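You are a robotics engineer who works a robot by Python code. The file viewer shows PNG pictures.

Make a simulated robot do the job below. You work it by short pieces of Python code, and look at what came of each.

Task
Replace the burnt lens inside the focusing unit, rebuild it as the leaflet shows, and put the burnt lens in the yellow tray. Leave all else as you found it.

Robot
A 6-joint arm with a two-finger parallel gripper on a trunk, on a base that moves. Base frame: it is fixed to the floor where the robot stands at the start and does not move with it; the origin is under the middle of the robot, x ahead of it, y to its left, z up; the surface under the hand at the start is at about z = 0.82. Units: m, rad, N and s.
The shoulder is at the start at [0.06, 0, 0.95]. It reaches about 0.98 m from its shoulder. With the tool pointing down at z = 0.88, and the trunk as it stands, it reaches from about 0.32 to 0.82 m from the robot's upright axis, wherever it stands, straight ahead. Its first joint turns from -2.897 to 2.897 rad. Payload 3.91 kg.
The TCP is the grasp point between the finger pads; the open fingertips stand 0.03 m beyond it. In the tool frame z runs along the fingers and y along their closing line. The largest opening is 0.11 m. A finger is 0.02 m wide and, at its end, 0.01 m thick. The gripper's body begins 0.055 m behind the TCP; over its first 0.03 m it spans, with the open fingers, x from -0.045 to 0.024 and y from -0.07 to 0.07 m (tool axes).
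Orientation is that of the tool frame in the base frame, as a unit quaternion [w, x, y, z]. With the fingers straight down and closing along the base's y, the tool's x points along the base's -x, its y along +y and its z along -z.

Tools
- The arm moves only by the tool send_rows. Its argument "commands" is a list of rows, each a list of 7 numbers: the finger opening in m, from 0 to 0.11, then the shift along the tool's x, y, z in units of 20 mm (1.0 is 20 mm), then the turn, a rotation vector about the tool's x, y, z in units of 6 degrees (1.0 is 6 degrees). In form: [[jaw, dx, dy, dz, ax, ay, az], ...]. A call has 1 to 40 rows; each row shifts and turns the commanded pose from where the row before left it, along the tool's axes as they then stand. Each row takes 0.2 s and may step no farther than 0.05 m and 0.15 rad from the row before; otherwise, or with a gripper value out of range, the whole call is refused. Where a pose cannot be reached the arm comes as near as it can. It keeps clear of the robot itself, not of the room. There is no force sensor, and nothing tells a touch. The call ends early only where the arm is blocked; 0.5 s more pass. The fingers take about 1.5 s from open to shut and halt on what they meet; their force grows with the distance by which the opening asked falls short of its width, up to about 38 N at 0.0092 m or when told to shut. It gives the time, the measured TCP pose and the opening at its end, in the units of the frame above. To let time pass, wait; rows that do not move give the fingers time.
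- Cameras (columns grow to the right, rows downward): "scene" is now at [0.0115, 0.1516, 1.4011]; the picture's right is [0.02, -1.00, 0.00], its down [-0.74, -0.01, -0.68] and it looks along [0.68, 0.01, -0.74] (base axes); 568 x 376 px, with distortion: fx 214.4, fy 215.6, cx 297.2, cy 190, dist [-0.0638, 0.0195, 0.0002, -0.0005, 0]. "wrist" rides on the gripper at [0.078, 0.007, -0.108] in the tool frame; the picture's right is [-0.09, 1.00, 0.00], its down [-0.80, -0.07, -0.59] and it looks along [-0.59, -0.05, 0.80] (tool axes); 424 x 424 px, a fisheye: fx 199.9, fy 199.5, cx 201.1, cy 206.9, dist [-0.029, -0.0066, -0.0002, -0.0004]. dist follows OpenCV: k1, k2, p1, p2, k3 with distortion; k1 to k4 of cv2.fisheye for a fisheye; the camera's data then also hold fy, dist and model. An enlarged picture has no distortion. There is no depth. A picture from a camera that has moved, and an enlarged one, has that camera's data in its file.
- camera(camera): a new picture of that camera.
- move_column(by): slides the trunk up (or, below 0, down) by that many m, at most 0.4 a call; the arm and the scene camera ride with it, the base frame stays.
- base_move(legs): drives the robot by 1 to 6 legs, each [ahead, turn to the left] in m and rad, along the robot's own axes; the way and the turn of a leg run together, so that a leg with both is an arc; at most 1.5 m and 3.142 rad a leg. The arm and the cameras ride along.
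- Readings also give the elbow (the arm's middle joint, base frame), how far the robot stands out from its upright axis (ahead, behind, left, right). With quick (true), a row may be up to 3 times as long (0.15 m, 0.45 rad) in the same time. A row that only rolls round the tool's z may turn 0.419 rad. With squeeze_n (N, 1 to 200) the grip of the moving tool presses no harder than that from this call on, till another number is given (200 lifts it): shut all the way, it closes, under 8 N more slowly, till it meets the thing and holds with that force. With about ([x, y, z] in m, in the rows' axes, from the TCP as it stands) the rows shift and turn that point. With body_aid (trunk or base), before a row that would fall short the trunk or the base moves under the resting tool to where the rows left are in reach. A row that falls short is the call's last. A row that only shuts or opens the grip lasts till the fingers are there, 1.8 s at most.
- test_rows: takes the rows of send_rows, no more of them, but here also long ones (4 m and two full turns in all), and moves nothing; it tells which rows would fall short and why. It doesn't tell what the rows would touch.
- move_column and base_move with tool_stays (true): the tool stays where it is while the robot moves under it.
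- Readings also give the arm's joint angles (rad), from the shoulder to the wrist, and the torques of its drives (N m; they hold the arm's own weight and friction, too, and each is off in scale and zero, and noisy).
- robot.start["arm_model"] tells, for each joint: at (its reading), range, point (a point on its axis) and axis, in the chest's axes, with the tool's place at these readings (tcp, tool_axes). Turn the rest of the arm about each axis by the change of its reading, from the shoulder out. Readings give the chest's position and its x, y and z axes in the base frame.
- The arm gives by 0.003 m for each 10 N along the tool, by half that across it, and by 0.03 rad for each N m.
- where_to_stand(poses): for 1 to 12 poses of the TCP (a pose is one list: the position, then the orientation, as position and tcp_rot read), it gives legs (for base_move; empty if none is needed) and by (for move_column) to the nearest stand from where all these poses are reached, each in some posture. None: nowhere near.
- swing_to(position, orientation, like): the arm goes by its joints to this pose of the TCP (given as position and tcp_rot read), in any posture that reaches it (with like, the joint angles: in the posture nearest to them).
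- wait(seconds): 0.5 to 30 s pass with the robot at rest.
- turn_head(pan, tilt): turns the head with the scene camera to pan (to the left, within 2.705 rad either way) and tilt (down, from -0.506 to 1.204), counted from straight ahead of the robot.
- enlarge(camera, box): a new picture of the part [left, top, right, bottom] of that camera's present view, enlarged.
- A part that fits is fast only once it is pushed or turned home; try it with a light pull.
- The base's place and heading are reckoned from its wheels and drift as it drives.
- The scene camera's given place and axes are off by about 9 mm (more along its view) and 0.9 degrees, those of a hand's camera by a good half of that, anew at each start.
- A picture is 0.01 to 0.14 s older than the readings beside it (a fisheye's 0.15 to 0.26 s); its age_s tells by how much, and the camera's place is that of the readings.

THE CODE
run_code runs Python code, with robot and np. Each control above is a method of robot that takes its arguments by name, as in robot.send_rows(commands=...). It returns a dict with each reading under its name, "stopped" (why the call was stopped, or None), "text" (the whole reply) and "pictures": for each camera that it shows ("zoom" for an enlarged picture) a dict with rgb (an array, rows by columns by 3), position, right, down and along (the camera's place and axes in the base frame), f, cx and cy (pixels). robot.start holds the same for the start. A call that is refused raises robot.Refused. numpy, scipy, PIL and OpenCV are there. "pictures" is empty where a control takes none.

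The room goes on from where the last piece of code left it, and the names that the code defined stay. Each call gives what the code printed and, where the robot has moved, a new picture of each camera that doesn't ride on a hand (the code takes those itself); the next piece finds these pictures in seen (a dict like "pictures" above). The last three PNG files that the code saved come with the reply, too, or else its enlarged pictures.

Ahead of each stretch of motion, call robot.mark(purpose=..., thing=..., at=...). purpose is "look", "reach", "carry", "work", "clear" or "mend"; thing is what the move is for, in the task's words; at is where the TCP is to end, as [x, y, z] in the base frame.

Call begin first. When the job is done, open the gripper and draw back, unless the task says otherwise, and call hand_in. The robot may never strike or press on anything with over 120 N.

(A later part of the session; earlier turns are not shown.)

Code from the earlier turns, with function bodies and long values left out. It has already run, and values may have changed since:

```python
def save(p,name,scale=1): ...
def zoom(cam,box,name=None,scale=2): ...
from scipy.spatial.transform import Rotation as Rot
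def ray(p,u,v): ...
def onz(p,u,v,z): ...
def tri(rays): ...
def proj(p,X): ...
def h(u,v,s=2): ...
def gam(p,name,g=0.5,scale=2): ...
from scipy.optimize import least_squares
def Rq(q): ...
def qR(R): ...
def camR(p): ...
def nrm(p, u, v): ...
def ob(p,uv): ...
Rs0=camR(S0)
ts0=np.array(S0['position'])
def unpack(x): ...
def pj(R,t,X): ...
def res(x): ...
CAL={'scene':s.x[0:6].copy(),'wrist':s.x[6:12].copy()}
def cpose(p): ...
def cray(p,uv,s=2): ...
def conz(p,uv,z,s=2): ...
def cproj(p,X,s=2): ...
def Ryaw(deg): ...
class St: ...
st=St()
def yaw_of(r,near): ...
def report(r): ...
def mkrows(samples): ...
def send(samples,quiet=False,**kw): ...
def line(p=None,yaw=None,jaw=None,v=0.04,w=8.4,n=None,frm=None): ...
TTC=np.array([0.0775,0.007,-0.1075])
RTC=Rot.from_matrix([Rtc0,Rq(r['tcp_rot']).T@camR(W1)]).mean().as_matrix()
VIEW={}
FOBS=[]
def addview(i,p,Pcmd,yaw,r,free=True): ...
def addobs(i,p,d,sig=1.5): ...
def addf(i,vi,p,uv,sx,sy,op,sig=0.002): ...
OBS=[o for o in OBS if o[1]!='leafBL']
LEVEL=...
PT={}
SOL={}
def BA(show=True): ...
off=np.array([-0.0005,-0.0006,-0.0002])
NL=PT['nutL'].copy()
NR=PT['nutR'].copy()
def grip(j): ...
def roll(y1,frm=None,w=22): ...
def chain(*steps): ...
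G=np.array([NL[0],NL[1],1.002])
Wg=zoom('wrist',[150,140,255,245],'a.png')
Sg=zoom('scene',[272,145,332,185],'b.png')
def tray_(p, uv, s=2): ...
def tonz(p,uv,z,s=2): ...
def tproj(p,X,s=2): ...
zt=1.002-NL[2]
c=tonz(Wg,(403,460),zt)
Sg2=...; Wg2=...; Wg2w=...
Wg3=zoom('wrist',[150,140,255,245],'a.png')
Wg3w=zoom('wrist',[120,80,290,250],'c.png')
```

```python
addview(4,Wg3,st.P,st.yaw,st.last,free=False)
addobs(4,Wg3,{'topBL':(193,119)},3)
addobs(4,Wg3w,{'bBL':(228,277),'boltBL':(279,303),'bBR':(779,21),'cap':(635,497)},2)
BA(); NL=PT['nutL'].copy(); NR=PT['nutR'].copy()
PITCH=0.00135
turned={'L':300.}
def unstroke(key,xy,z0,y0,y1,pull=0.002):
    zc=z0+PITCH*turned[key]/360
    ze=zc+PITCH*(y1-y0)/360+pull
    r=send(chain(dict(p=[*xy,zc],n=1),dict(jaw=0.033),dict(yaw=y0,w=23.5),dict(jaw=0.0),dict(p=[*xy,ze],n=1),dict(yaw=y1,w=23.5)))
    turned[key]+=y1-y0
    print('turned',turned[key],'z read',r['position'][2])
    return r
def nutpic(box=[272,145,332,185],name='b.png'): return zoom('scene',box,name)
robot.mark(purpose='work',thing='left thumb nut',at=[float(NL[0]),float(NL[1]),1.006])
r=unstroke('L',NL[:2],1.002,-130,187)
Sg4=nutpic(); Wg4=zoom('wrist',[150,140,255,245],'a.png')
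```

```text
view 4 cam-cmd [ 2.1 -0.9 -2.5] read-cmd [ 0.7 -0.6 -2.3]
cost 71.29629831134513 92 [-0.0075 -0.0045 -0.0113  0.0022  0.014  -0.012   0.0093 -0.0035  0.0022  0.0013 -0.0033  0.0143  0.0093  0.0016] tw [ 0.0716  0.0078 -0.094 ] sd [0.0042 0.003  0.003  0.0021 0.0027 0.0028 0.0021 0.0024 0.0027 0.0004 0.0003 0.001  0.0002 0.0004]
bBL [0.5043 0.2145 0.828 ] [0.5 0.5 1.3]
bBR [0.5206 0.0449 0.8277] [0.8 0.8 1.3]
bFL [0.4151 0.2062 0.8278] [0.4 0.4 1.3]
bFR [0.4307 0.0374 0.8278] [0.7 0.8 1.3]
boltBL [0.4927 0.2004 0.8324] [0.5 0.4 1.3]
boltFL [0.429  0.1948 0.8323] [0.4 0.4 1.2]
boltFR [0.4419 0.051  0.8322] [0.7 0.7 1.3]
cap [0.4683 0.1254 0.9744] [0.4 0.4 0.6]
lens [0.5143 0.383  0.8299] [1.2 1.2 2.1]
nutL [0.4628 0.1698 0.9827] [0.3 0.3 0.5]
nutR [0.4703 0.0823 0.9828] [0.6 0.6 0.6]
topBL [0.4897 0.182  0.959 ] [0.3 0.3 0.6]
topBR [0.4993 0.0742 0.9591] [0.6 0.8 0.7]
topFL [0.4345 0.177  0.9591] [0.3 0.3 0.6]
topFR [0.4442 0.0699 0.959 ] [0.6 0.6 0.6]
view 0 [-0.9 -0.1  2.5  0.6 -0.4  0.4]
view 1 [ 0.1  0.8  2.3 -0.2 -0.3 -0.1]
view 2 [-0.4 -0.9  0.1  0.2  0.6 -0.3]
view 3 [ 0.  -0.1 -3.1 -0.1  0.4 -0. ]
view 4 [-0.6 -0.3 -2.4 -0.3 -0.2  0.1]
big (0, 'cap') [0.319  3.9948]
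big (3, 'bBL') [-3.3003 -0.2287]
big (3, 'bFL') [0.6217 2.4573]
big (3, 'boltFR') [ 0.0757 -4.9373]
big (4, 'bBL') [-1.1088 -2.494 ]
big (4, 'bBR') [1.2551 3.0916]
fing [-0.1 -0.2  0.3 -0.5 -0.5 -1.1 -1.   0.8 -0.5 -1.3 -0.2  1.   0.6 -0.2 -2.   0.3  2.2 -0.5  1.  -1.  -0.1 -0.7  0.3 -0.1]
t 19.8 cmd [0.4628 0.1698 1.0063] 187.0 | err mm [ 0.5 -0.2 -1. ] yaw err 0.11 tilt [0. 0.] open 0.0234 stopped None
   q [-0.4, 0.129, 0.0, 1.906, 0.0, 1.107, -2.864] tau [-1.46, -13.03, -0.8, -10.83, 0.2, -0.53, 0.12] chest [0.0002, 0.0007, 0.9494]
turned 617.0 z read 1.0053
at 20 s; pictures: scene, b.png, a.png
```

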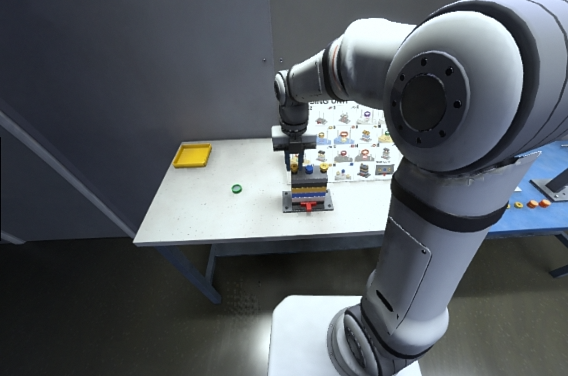

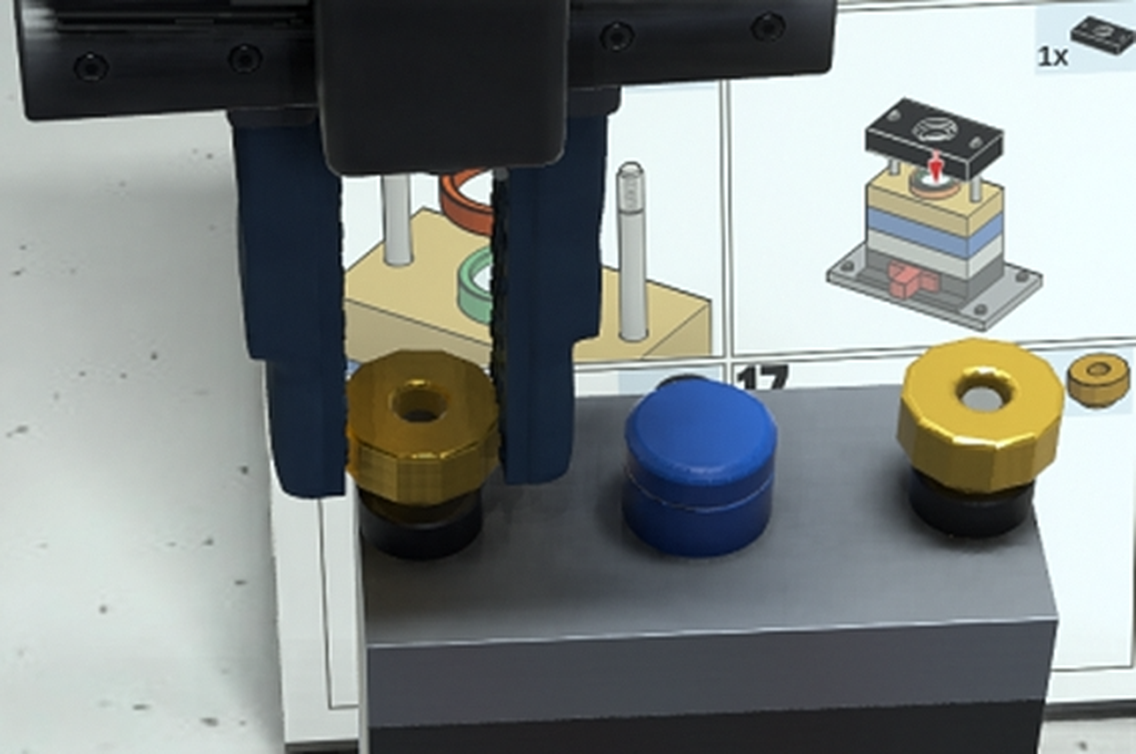

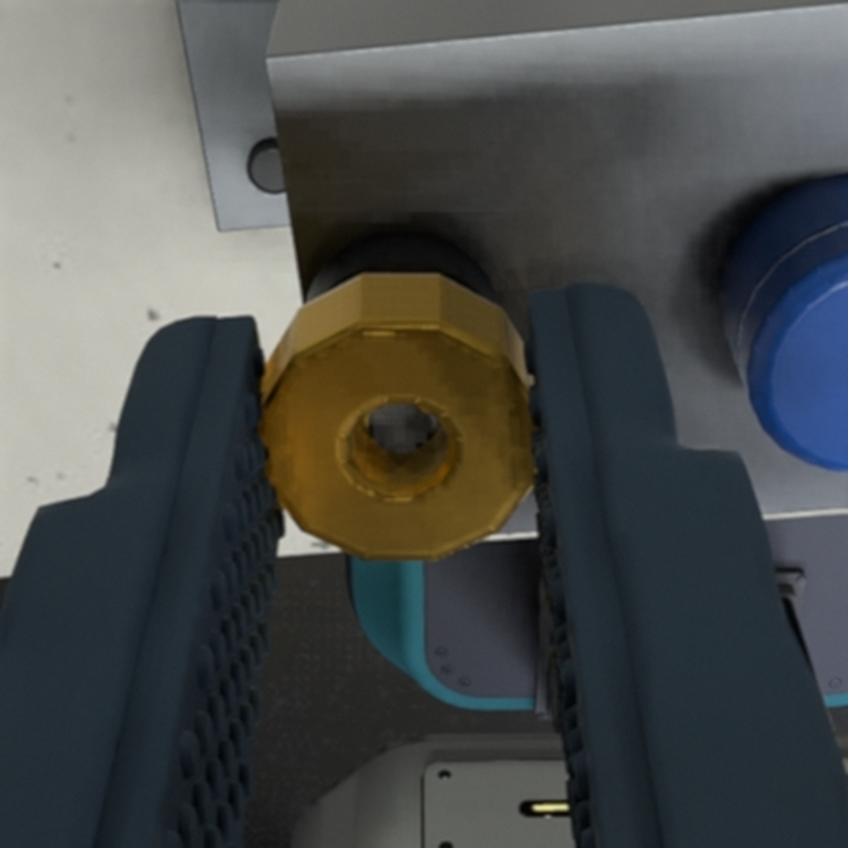

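```python
import inspect
OBS=[o for o in OBS if o[1]!='cap']
VSIG=np.array([.003,.003,.006,.0007,.0007,.0005])
def BA(show=True):
    names=sorted({o[1] for o in OBS}); vids=sorted(VIEW)
    def unp(x):
        Rs=Rs0@Rot.from_rotvec(x[0:3]).as_matrix(); ts=ts0+Rs0@x[3:6]
        Rw=RTC@Rot.from_rotvec(x[6:9]).as_matrix(); tw=TTC+RTC@x[9:12]
        T={};C={'s':(Rs,ts)}
        for n,i in enumerate(vids):
            d=x[14+6*n:20+6*n]; R=Rot.from_rotvec(d[:3]).as_matrix()@VIEW[i][0]; P=VIEW[i][1]+d[3:]
            T[i]=(R,P); C[i]=(R@Rw,P+R@tw)
        return Rw,tw,T,C,dict(zip(names,x[14+6*len(vids):].reshape(-1,3)))
    def res(x):
        Rw,tw,T,C,D=unp(x); o=[]
        o+=list(x[0:3]/0.012)+list(x[3:6]/[0.007,0.007,0.02])+list(x[6:9]/0.007)+list(x[9:12]/[0.004,0.004,0.012])+[(x[12]-0.0095)/0.001,x[13]/0.001]
        o+=list((x[14:14+6*len(vids)].reshape(-1,6)/VSIG).ravel())
        for i,k,n,sg in OBS: o+=list((pj(*C[i],D[k])-n)/sg)
        for i,vi,n,sx,sy,op,sg in FOBS: o+=list((pj(*C[i],T[vi][1]+T[vi][0]@np.array([sx*x[12],sy*(op/2+x[13]),0.03]))-n)/sg)
        for a,b in LEVEL:
            if a in D and b in D: o.append((D[a][2]-D[b][2])/0.0003)
        return np.array(o)
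    x0=np.r_[CAL['scene'],CAL['wrist'],0.0092,0,np.zeros(6*len(vids)),np.zeros(3*len(names))]
    _,_,T,C,_=unp(x0); X0=[]
    for k in names:
        if k in PT: X0.append(PT[k]); continue
        X0.append(tri([(C[i][1],(lambda d:d/np.linalg.norm(d))(C[i][0]@np.r_[n,1])) for i,kk,n,sg in OBS if kk==k])[0])
    x0[14+6*len(vids):]=np.ravel(X0)
    s=least_squares(res,x0,x_scale=0.005,loss='soft_l1',f_scale=2)
    Rw,tw,T,C,D=unp(s.x); PT.update(D); SOL.update(Rw=Rw,tw=tw,T=T,C=C,x=s.x)
    CAL['scene']=s.x[:6].copy(); CAL['wrist']=s.x[6:12].copy()
    cov=np.sqrt(np.diag(np.linalg.inv(s.jac.T@s.jac)))
    if show:
        print('cost',s.cost,len(s.fun)-len(s.x),s.x[:14],'tw',tw,'sd',cov[:14])
        for n,k in enumerate(names): print(k,D[k],np.round(cov[14+6*len(vids)+3*n:][:3]*1000,1))
        for n,i in enumerate(vids): print('view',i,np.round(s.x[14+6*n:20+6*n]*1000,1))
        f=s.fun[14+6*len(vids):]
        for j,o in enumerate(OBS):
            if np.abs(f[2*j:2*j+2]).max()>2: print('big',o[:2],f[2*j:2*j+2])
        print('fing',np.round(f[2*len(OBS):2*len(OBS)+2*len(FOBS)],1))
BA()
r=unstroke('L',NL[:2],1.002,-143,187)
Sg5=nutpic(); Wg5=zoom('wrist',[150,140,255,245],'a.png')
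```

```text
cost 38.43324379795578 87 [-0.0073 -0.0056 -0.0127  0.0029  0.0141 -0.0129  0.0093 -0.004   0.0024  0.0013 -0.0033  0.0138  0.0094  0.0018] tw [ 0.0719  0.0078 -0.0944] sd [0.0044 0.0038 0.0039 0.0026 0.0028 0.0032 0.0025 0.0027 0.0027 0.0004 0.0004 0.0011 0.0002 0.0004]
bBL [0.5043 0.2146 0.828 ] [0.6 0.6 1.4]
bBR [0.5207 0.0449 0.8277] [1.  1.  1.4]
bFL [0.4149 0.2062 0.8278] [0.6 0.6 1.4]
bFR [0.4309 0.0373 0.8278] [0.9 1.  1.4]
boltBL [0.4926 0.2006 0.8324] [0.6 0.6 1.4]
boltFL [0.4289 0.1948 0.8323] [0.5 0.5 1.4]
boltFR [0.4419 0.0508 0.8323] [0.9 0.9 1.4]
lens [0.5128 0.3829 0.8311] [1.5 1.4 2.2]
nutL [0.4628 0.1699 0.9827] [0.4 0.4 0.6]
nutR [0.4706 0.0822 0.9828] [0.7 0.7 0.7]
topBL [0.4898 0.1822 0.9589] [0.4 0.4 0.7]
topBR [0.5    0.0743 0.9591] [0.8 0.9 0.7]
topFL [0.4345 0.1771 0.9591] [0.4 0.4 0.7]
topFR [0.4446 0.0698 0.959 ] [0.8 0.7 0.7]
view 0 [-0.6  0.7  6.9  0.7 -0.4  0.5]
view 1 [-0.3  1.3  9.8 -0.2 -0.3 -0.2]
view 2 [-2.1 -1.7  2.8  0.1  0.7 -0.3]
view 3 [ -0.7   0.  -21.5  -0.1   0.2  -0.1]
view 4 [  0.4  -1.4 -13.7  -0.4  -0.1   0.1]
fing [-0.  -0.1  0.4 -0.4 -0.4 -1.  -0.8  1.  -0.4 -1.  -0.1  1.2  1.  -0.2 -1.7  0.4  2.  -0.3  0.9 -0.9  0.  -0.5  0.7 -0. ]
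t 28.7 cmd [0.4628 0.1698 1.0076] 187.0 | err mm [-0.1  1.4 -1.1] yaw err 0.22 tilt [0.11 0.01] open 0.0245 stopped None
   q [-0.401, 0.127, 0.0, 1.902, -0.003, 1.11, -2.866] tau [-2.22, -12.73, -1.15, -10.44, 0.22, 0.37, 0.11] chest [0.0005, 0.0007, 0.9494]
turned 947.0 z read 1.0065
at 29 s; pictures: scene, b.png, a.png
```

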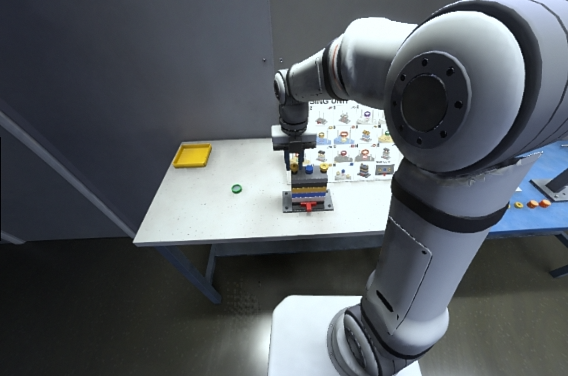

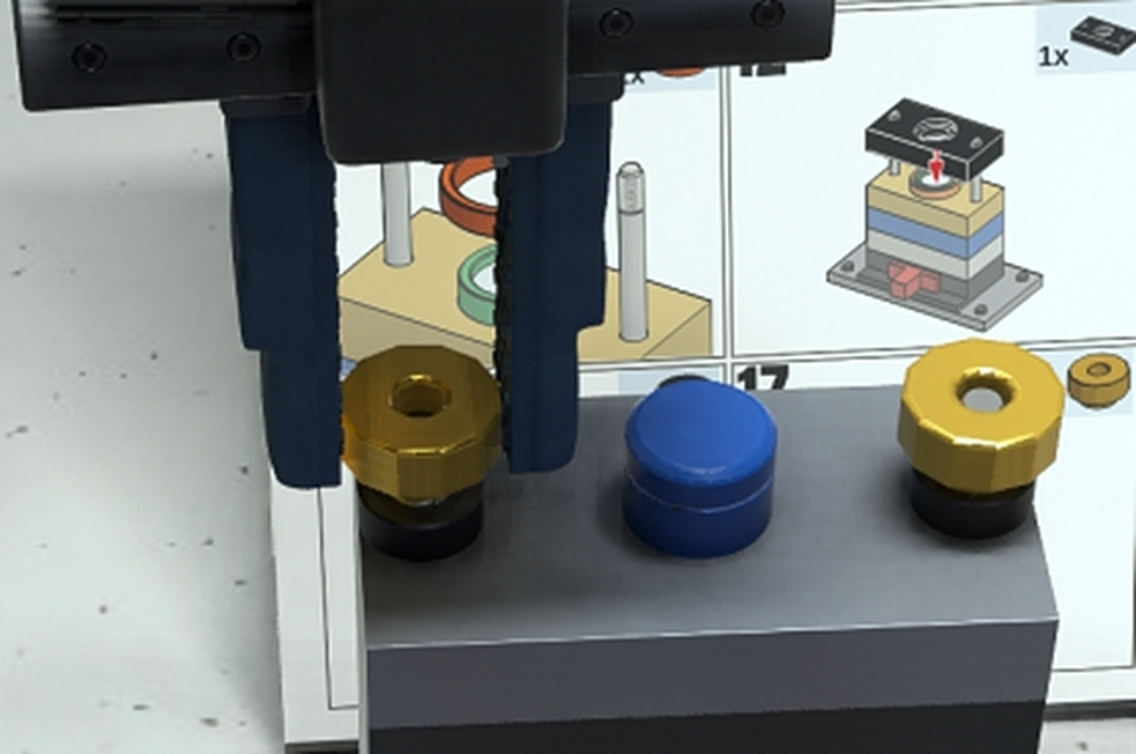

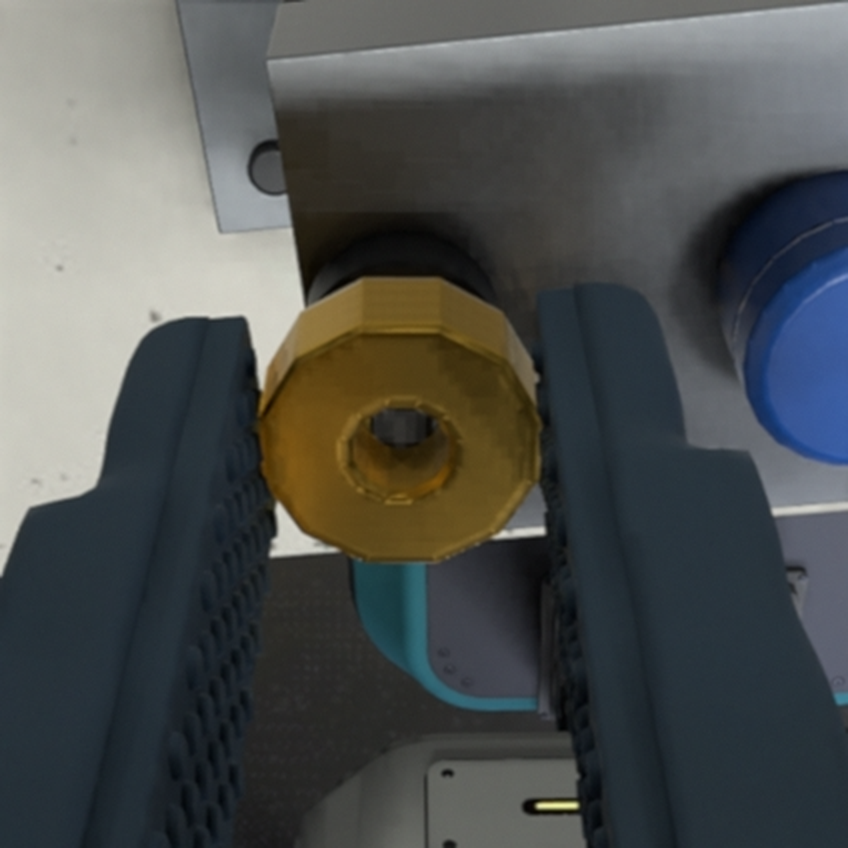

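```python
PITCH=0.00128
r=unstroke('L',NL[:2],1.002,-143,187)
Sg6=nutpic(); Wg6=zoom('wrist',[150,140,255,245],'a.png')
```

```text
t 37.8 cmd [0.4628 0.1698 1.0085] 187.0 | err mm [-0.7  0.6 -1.6] yaw err -0.0 tilt [-0.01  0.11] open 0.0244 stopped None
   q [-0.398, 0.127, 0.0, 1.902, 0.002, 1.112, -2.866] tau [-1.57, -12.69, -1.37, -11.26, 0.16, -0.38, 0.06] chest [0.0002, 0.0007, 0.9494]
turned 1277.0 z read 1.0069
at 38 s; pictures: scene, b.png, a.png
```

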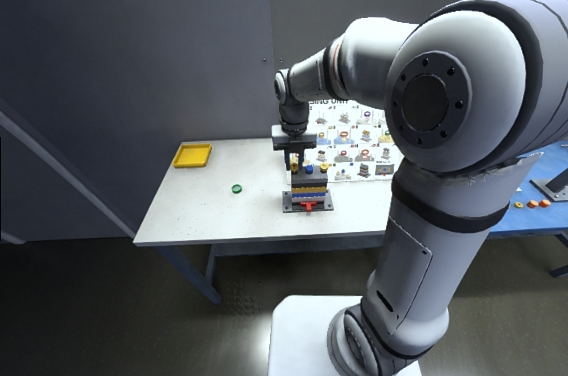

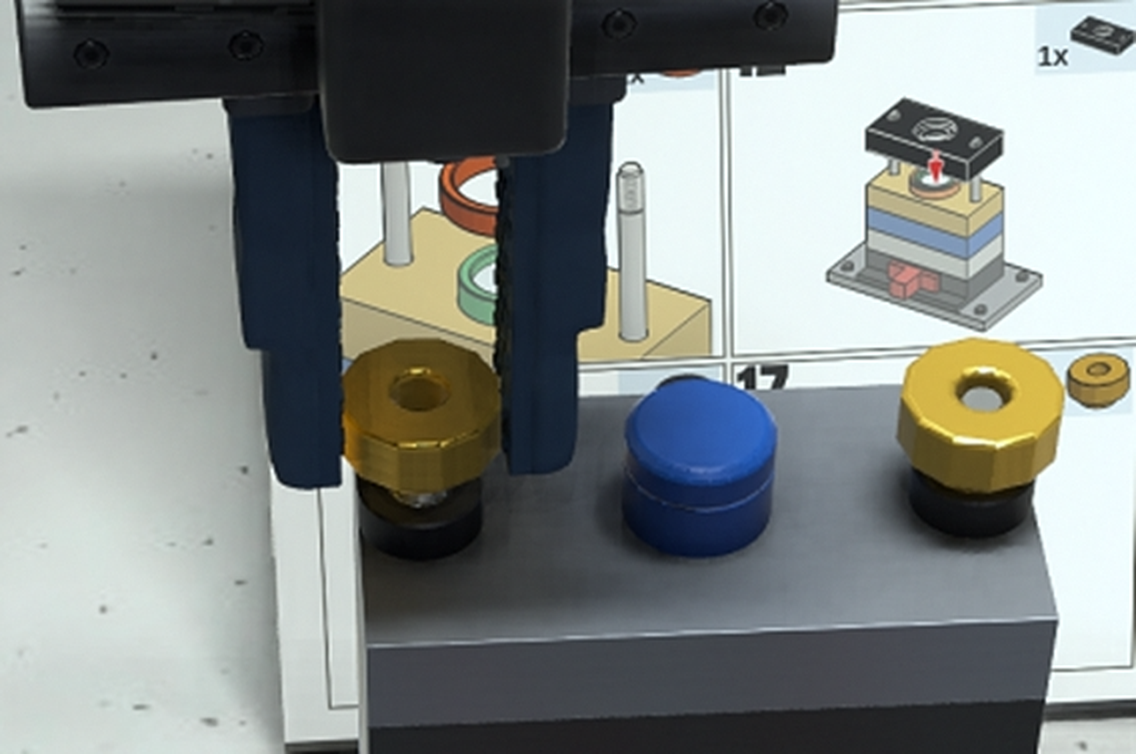

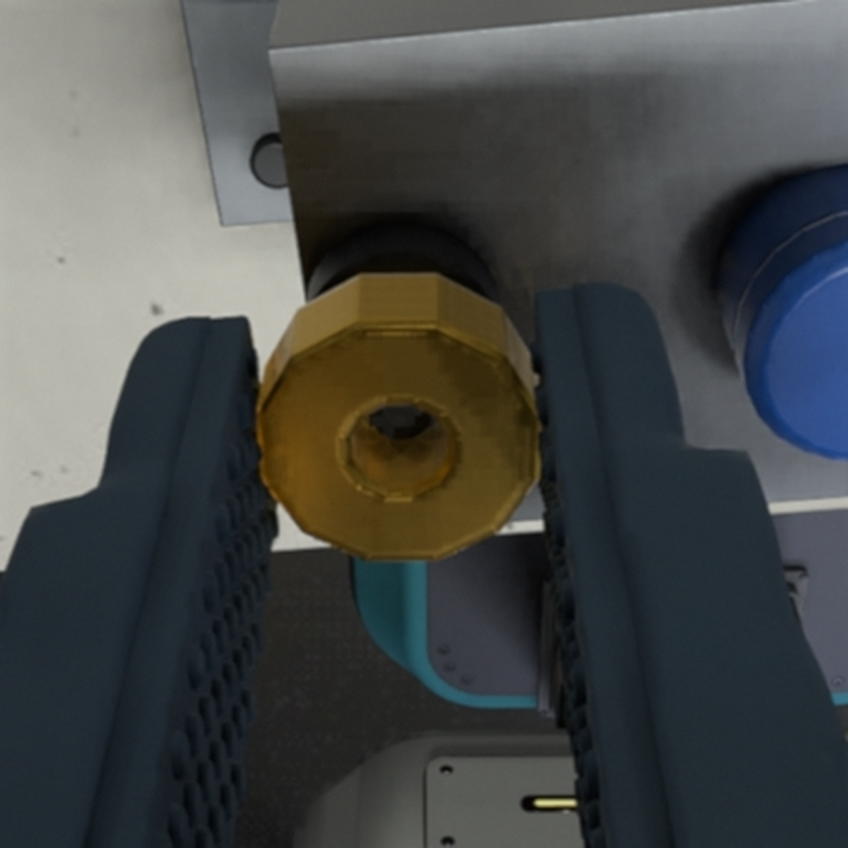

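```python
r=unstroke('L',NL[:2],1.002,-143,187)
Sg7=nutpic(); Wg7=zoom('wrist',[150,140,255,245],'a.png')
```

```text
t 46.7 cmd [0.4628 0.1698 1.0097] 187.0 | err mm [0.1 0.2 0.4] yaw err 0.11 tilt [ 0.02 -0.34] open 0.0233 stopped None
   q [-0.401, 0.127, 0.0, 1.895, -0.005, 1.121, -2.864] tau [-1.19, -11.14, -0.97, -9.02, 0.23, 0.02, 0.11] chest [0.0, 0.0007, 0.9494]
turned 1607.0 z read 1.0101
at 47 s; pictures: scene, b.png, a.png
```

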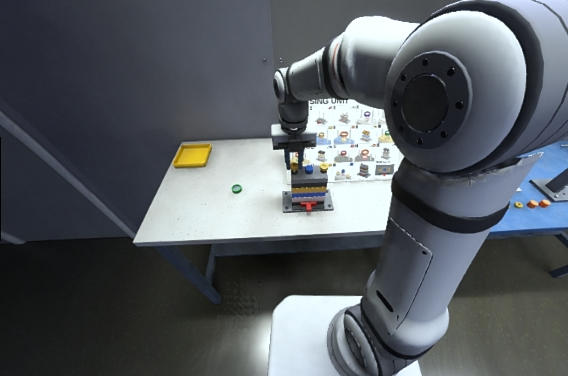

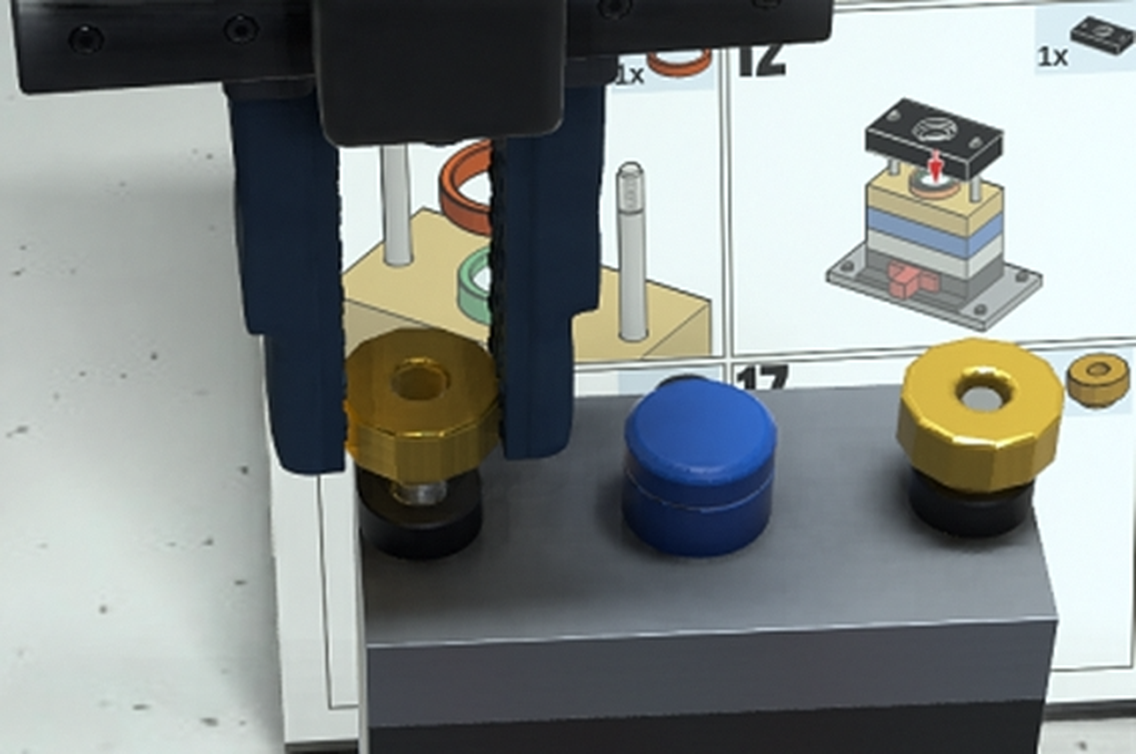

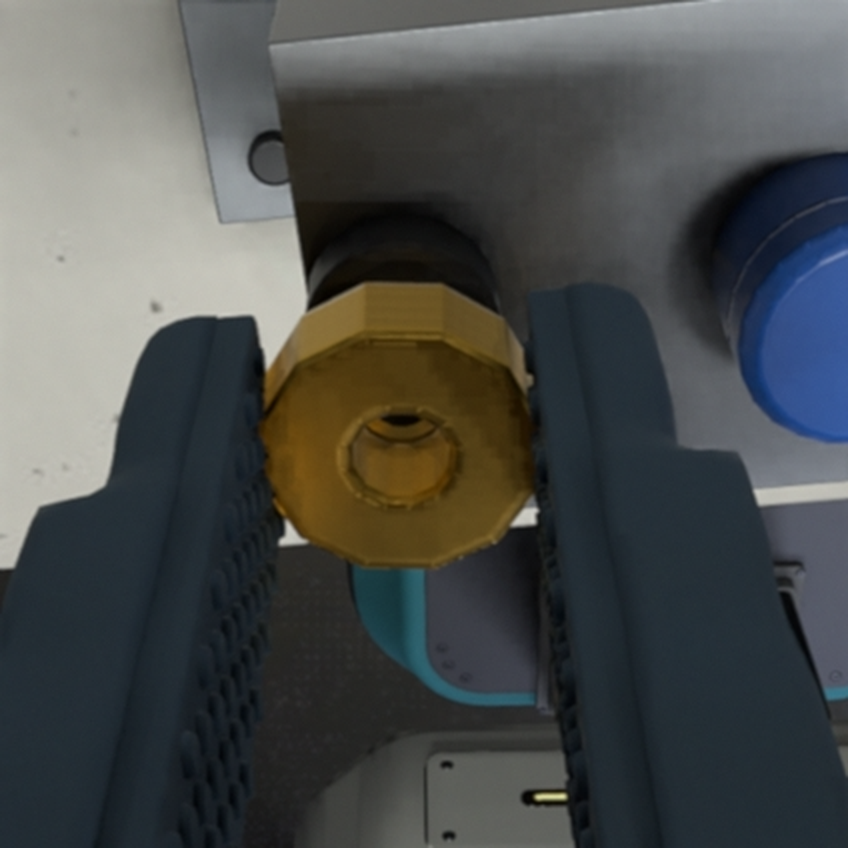

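```python
PARK={'nutL':np.array([0.45,0.295]),'nutR':np.array([0.465,-0.04])}
robot.mark(purpose='carry',thing='left thumb nut',at=[0.45,0.295,0.854])
Pfree=st.P.copy()
send(chain(dict(p=st.P+[0,0,0.006],n=2),dict(p=st.P+[0,0,0.028],n=2)))
Sg8=nutpic([280,145,322,187]); Wg8=zoom('wrist',[150,120,255,225],'a.png')
```

```text
t 47.9 cmd [0.4628 0.1698 1.0377] 187.0 | err mm [ 0.8  0.3 -0.2] yaw err 0.11 tilt [ 0.02 -0.34] open 0.0233 stopped None
   q [-0.401, 0.105, 0.0, 1.841, -0.005, 1.196, -2.861] tau [-1.32, -10.94, -0.93, -8.93, 0.06, 0.04, 0.11] chest [0.0001, 0.0007, 0.9494]
at 48 s; pictures: scene, b.png, a.png
```

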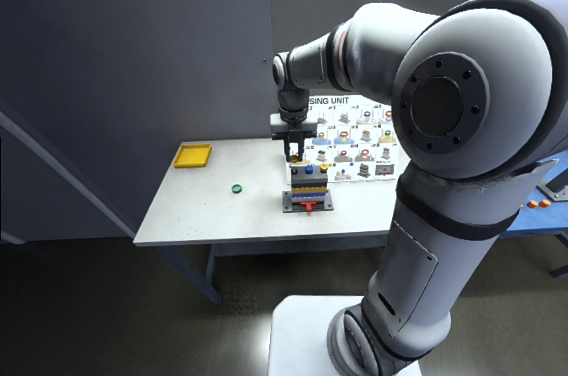

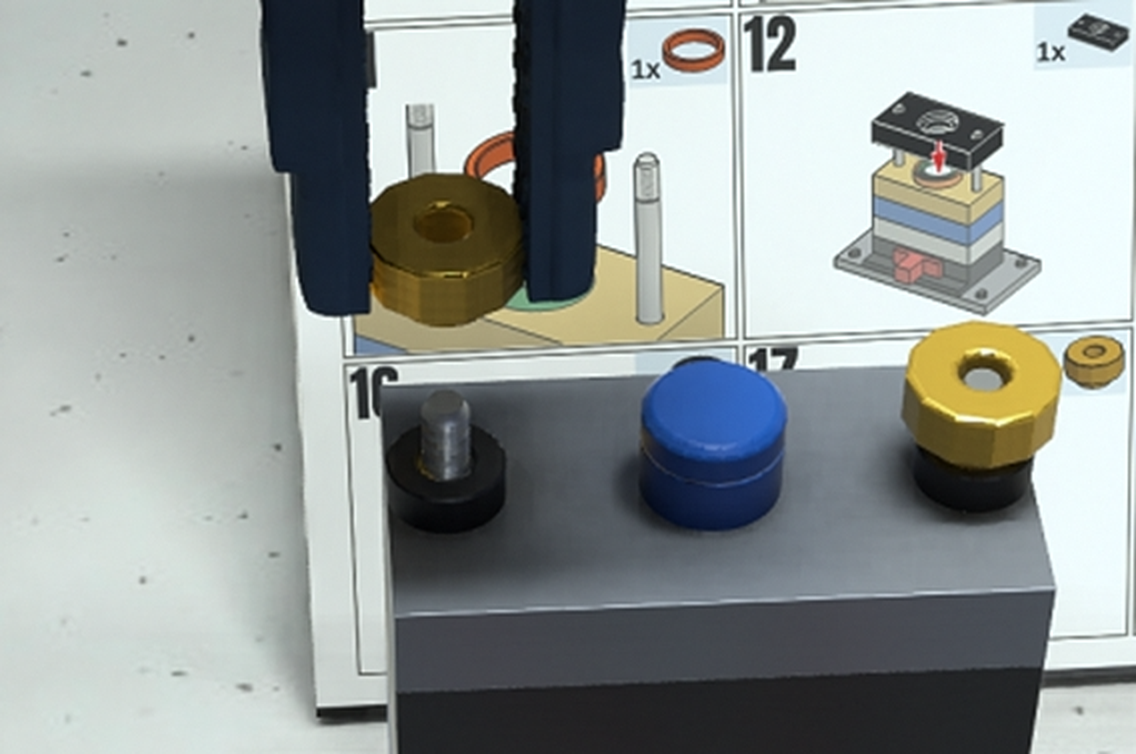

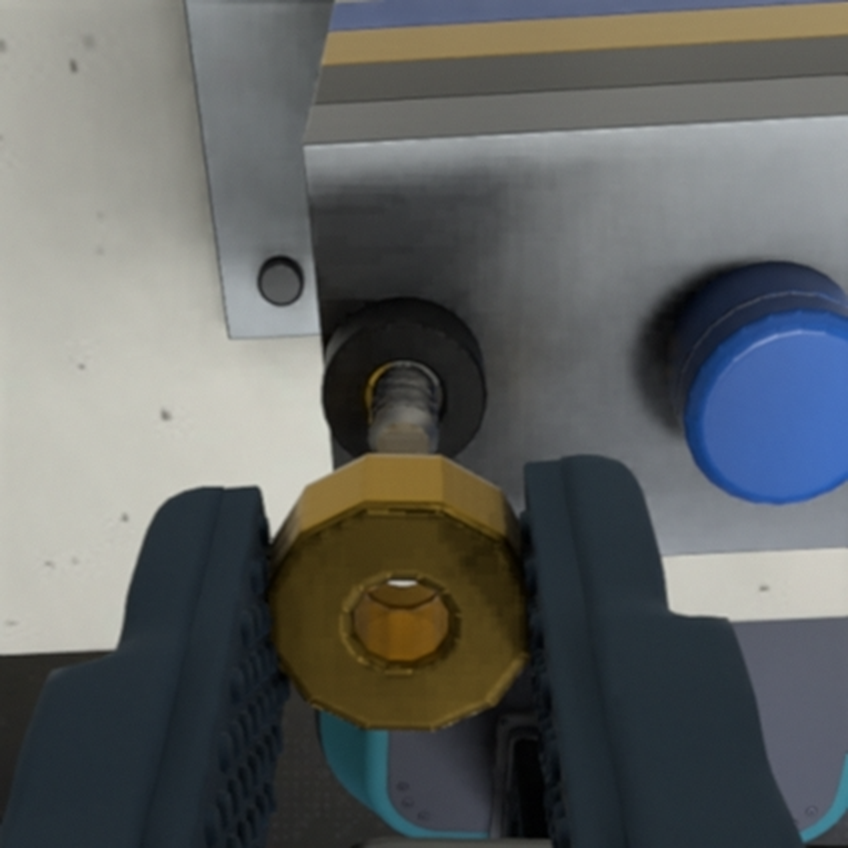

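```python
def rounded(pts,rad):
    pts=[np.array(p,float) for p in pts]; out=[pts[0]]
    rad=rad if hasattr(rad,'__len__') else [rad]*(len(pts)-2)
    for i in range(1,len(pts)-1):
        a,b,c=pts[i-1],pts[i],pts[i+1]; la=np.linalg.norm(a-b); lc=np.linalg.norm(c-b)
        ra=min(rad[i-1],la*(0.999 if i==1 else 0.5)); rc=min(rad[i-1],lc*(0.999 if i==len(pts)-2 else 0.5))
        p0=b+(a-b)/la*ra; p2=b+(c-b)/lc*rc
        out+=[(1-t)**2*p0+2*t*(1-t)*b+t*t*p2 for t in np.linspace(0,1,40)]
    out.append(pts[-1]); return np.array(out)
def path(pts,rad=0.05,v=0.04,yaw=None,jaw=None,ys=(0,1),js=(0,1),acc=0.012,v0=0.006,v1=0.004,frm=None,w=8.3):
    P,Y,J=frm if frm else (st.P,st.yaw,st.jaw)
    yaw=Y if yaw is None else yaw; jaw=J if jaw is None else jaw
    c=rounded([P]+list(pts),rad); s=np.r_[0,np.cumsum(np.linalg.norm(np.diff(c,axis=0),axis=1))]; L=s[-1]
    g=np.linspace(0,L,2001); vv=np.minimum.reduce([np.full_like(g,v),np.sqrt(v0**2+2*acc*g),np.sqrt(v1**2+2*acc*(L-g))])
    yf=np.clip((g/L-ys[0])/(ys[1]-ys[0]),0,1); dy=np.abs(np.gradient(yf,g))*abs(yaw-Y)
    vv=np.minimum(vv,w/np.maximum(dy,1e-9))
    T=np.r_[0,np.cumsum(np.diff(g)/((vv[1:]+vv[:-1])/2))]; n=int(np.ceil(T[-1]))
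    gs=np.interp(np.arange(1,n+1)/n*T[-1],T,g)
    return [(np.array([np.interp(x,s,c[:,k]) for k in range(3)]),Y+(yaw-Y)*np.interp(x,g,yf),J+(jaw-J)*float(np.clip((x/L-js[0])/(js[1]-js[0]),0,1))) for x in gs]
def chain(*steps):
    out=[]; cur=(st.P,st.yaw,st.jaw)
    for kw in steps:
        if 'hold' in kw: seg=[cur]*kw['hold']
        elif list(kw)==['jaw']: seg=[(cur[0],cur[1],kw['jaw'])]
        elif 'pts' in kw: seg=path(frm=cur,**kw)
        else: seg=line(frm=cur,**kw)
        out+=seg; cur=seg[-1]
    return out
def show(sm):
    for p,y,j in sm: print(p,round(y,1),round(j,4))
addview(8,Wg8,st.P,st.yaw,st.last)
addobs(8,Wg8,{'topBL':(304,146),'bFL':(227,338),'boltFL':(281,283)},3)
x,y=PARK['nutL']
sm=chain(dict(pts=[[x,y,1.0377],[x,y,0.8600]],rad=0.12),dict(p=[x,y,0.8552],n=2)); show(sm)
send(sm)
Sp=zoom('scene',[240,180,290,220],'b.png'); Wp=zoom('wrist',[150,140,255,245],'a.png')
```

```text
view 8 cam-cmd [1.3 0.4 1.3] read-cmd [ 0.8  0.3 -0.2]
[0.4617 0.1801 1.0377] 187.0 0.0
[0.4597 0.1999 1.0363] 187.0 0.0
[0.4568 0.2288 1.0299] 187.0 0.0
[0.4536 0.2599 1.0126] 187.0 0.0
[0.4514 0.2818 0.9843] 187.0 0.0
[0.4503 0.2925 0.95  ] 187.0 0.0
[0.45   0.295  0.9147] 187.0 0.0
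[0.45   0.295  0.8867] 187.0 0.0
[0.45   0.295  0.8685] 187.0 0.0
[0.45  0.295 0.86 ] 187.0 0.0
[0.45   0.295  0.8576] 187.0 0.0
[0.45   0.295  0.8552] 187.0 0.0
t 50.5 cmd [0.45   0.295  0.8552] 187.0 | err mm [ 0.2  0.  -0.5] yaw err -0.0 tilt [-0.01  0.11] open 0.0233 stopped None
   q [-0.648, 0.433, 0.0, 1.93, 0.002, 0.777, -2.62] tau [-1.83, -15.28, -1.23, -6.96, 0.03, -0.12, 0.1] chest [0.0002, 0.0007, 0.9494]
at 51 s; pictures: scene, b.png, a.png
```

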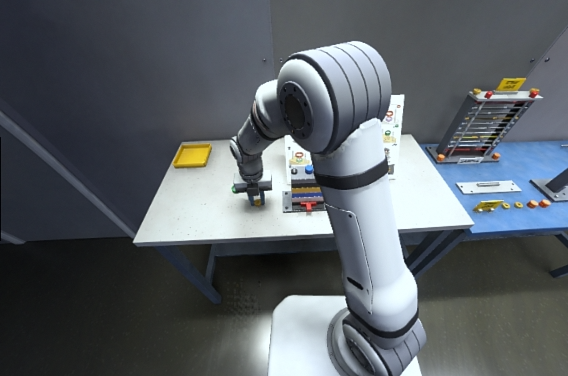

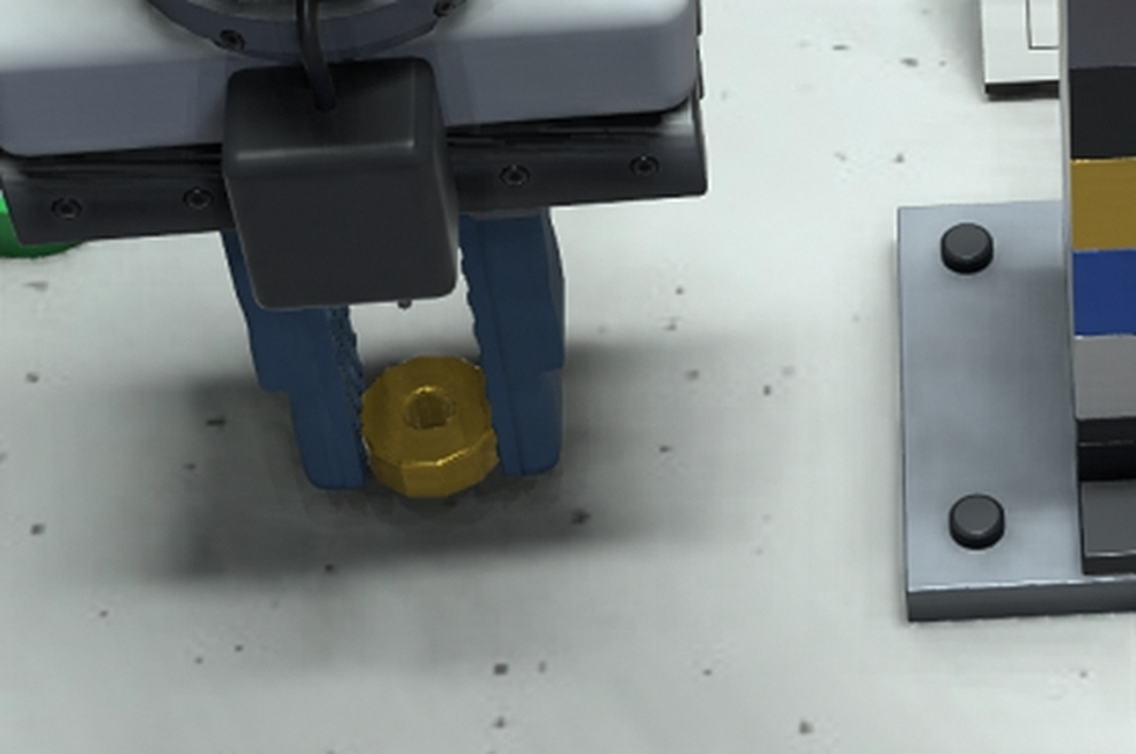

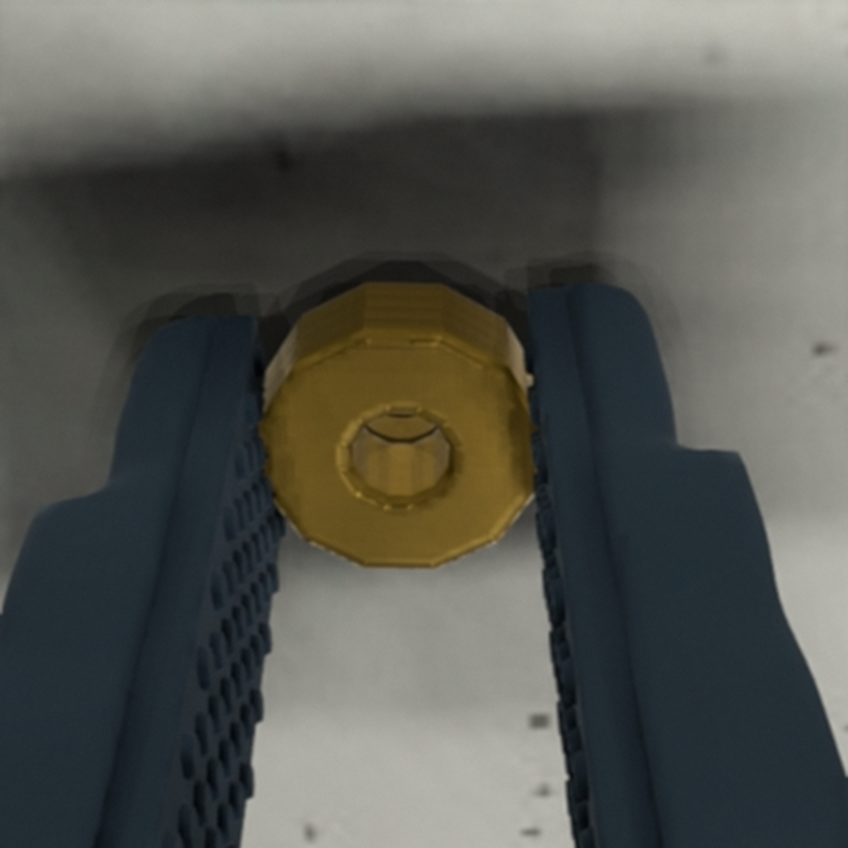

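```python
send(chain(dict(p=st.P+[0,0,-0.0008],n=1),dict(hold=1),dict(jaw=0.036)))
PARKPOSE={'nutL':(st.P.copy(),st.yaw)}
Wp2=zoom('wrist',[150,140,255,245],'c.png')
NR=PT['nutR'].copy()
robot.mark(purpose='reach',thing='right thumb nut',at=[float(NR[0]),float(NR[1]),1.002])
sm=chain(dict(pts=[[x,y,1.045],[NR[0],NR[1],1.045],[NR[0],NR[1],1.002]],rad=[0.09,0.03],yaw=-113,ys=(0.1,0.95),jaw=0.035))
print(len(sm)); 
send(sm)
Sg=zoom('scene',[290,145,350,185],'b.png'); Wg=zoom('wrist',[150,140,255,245],'a.png')
```

```text
t 51.4 cmd [0.45   0.295  0.8544] 187.0 | err mm [0.3 0.1 0.4] yaw err -0.0 tilt [-0.01  0.11] open 0.0364 stopped None
   q [-0.648, 0.433, 0.0, 1.93, 0.002, 0.777, -2.62] tau [-1.25, -15.2, -0.86, -7.12, 0.12, -0.08, 0.13] chest [0.0001, 0.0007, 0.9495]
40
t 59.9 cmd [0.4706 0.0822 1.002 ] -113.0 | err mm [2.3 0.2 0.2] yaw err -0.16 tilt [-0.22  0.13] open 0.0364 stopped None
   q [-0.194, 0.093, 0.0, 1.958, 0.003, 1.093, 2.168] tau [-1.77, -10.61, -1.24, -8.25, 0.12, -0.09, 0.05] chest [0.0, 0.0006, 0.9495]
at 60 s; pictures: scene, c.png, b.png, a.png
```

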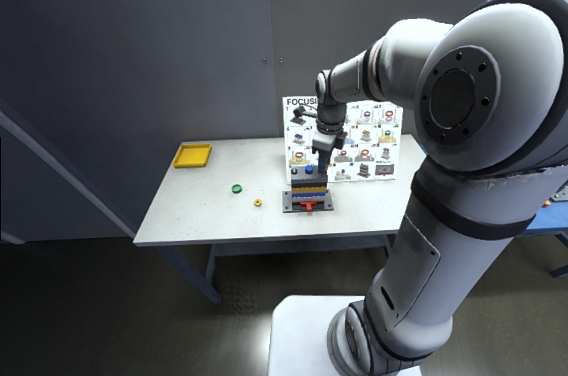

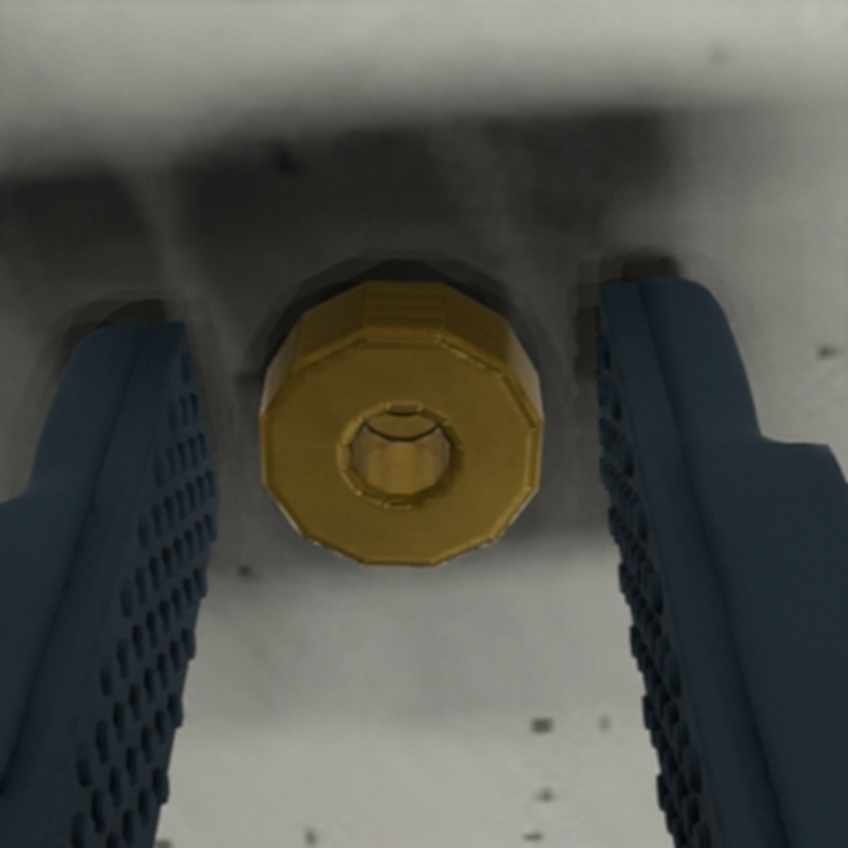

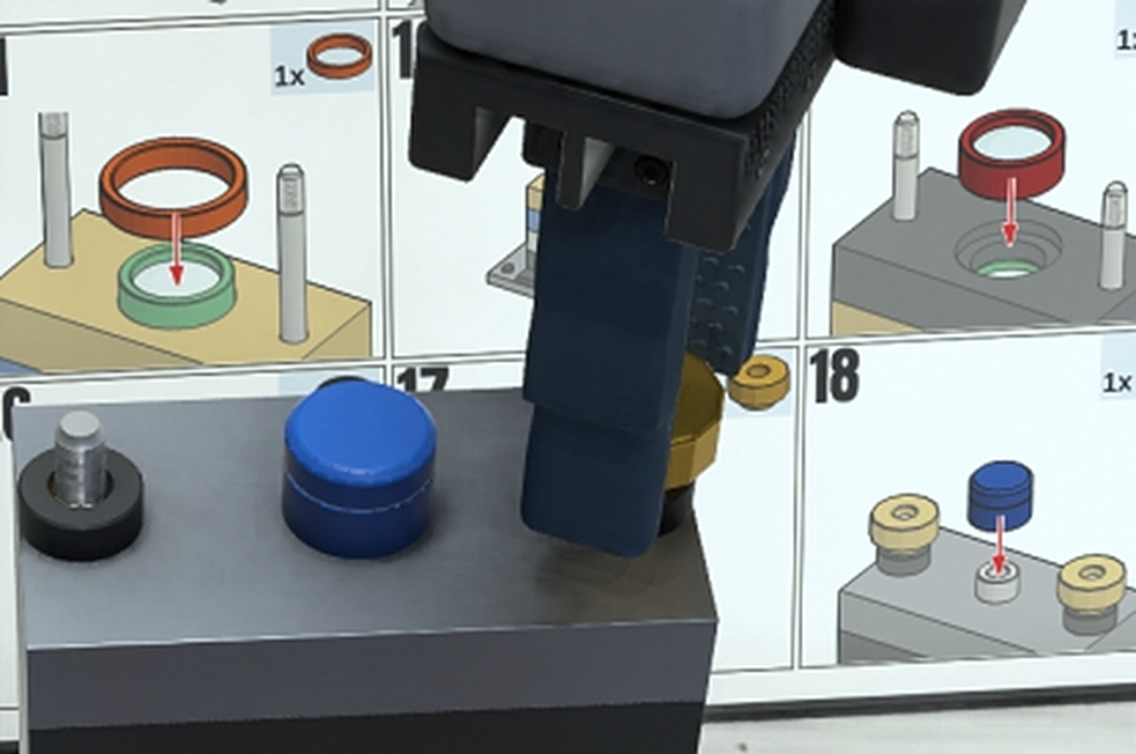

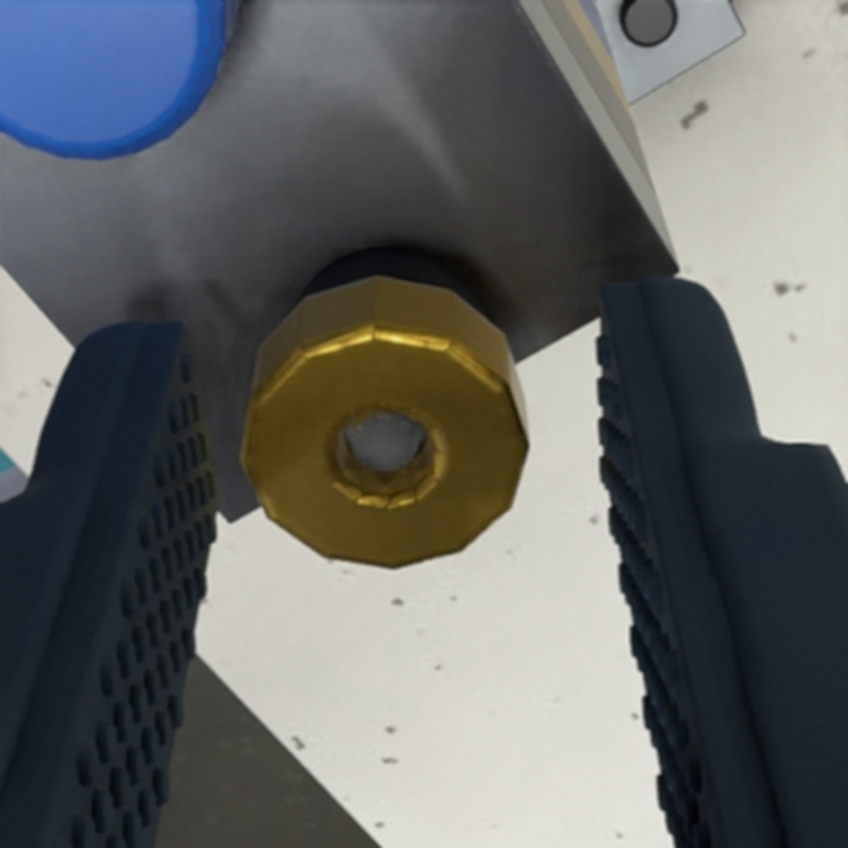

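```python
zt=1.002-NR[2]
vs=[tonz(Wg,uv,zt+.0005) for uv in ((243,456),(529,446),(374,328),(394,567))]
c=np.mean(vs,axis=0); print(c,vs)
a1=np.degrees(np.arctan2(*(vs[1]-vs[0])[[1,0]])); a2=np.degrees(np.arctan2(*(vs[2]-vs[3])[[1,0]])); print(a1,a2)
addview(9,Wg,st.P,st.yaw,st.last)
addobs(9,Wg,{'nutR':(387,456),'topBR':(679,271),'topFR':(229,523),'bBR':(746,34)},3)
d=Ryaw(st.yaw)@np.array([c[0],c[1],0]); print(d)
XYR=(st.P+d*0.8)[:2]; print(XYR)
# a vertex lies at tool angle a1; a flat 15 deg on.  tool angle +x -> world yaw -x
y0=st.yaw-((a1-90+a2)/2+15); print(y0)
assert -135<y0<-118
robot.mark(purpose='work',thing='right thumb nut',at=[float(XYR[0]),float(XYR[1]),1.009])
send(chain(dict(p=[*XYR,1.002],yaw=y0,n=2),dict(jaw=0.0),dict(p=[*XYR,1.0035],n=1),dict(yaw=175,w=23.5)))
turned['R']=175-y0
Sg=zoom('scene',[290,145,350,185],'b.png'); Wg=zoom('wrist',[150,140,255,245],'a.png')
```

```text
[ 0.0001 -0.0013  0.0197] [array([ 0.0008, -0.0141,  0.0197]), array([-0.0004,  0.0115,  0.0197]), array([ 0.0125, -0.001 ,  0.0197]), array([-0.0127, -0.0018,  0.0197])]
92.80937986931393 1.78758209208609
view 9 cam-cmd [ 0.5 -1.2  1. ] read-cmd [2.3 0.2 0.2]
[-0.0012  0.0006  0.    ]
[0.4697 0.0827]
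-130.2984809807
t 64.9 cmd [0.4697 0.0827 1.0035] 175.0 | err mm [ 0.7 -0.9 -0.9] yaw err 0.07 tilt [-0.11  0.12] open 0.0249 stopped None
   q [-0.197, 0.087, 0.0, 1.962, 0.002, 1.094, -2.859] tau [-2.94, -11.23, -0.83, -9.1, 0.86, 0.18, 0.09] chest [0.0004, 0.0004, 0.9494]
at 65 s; pictures: scene, b.png, a.png
```

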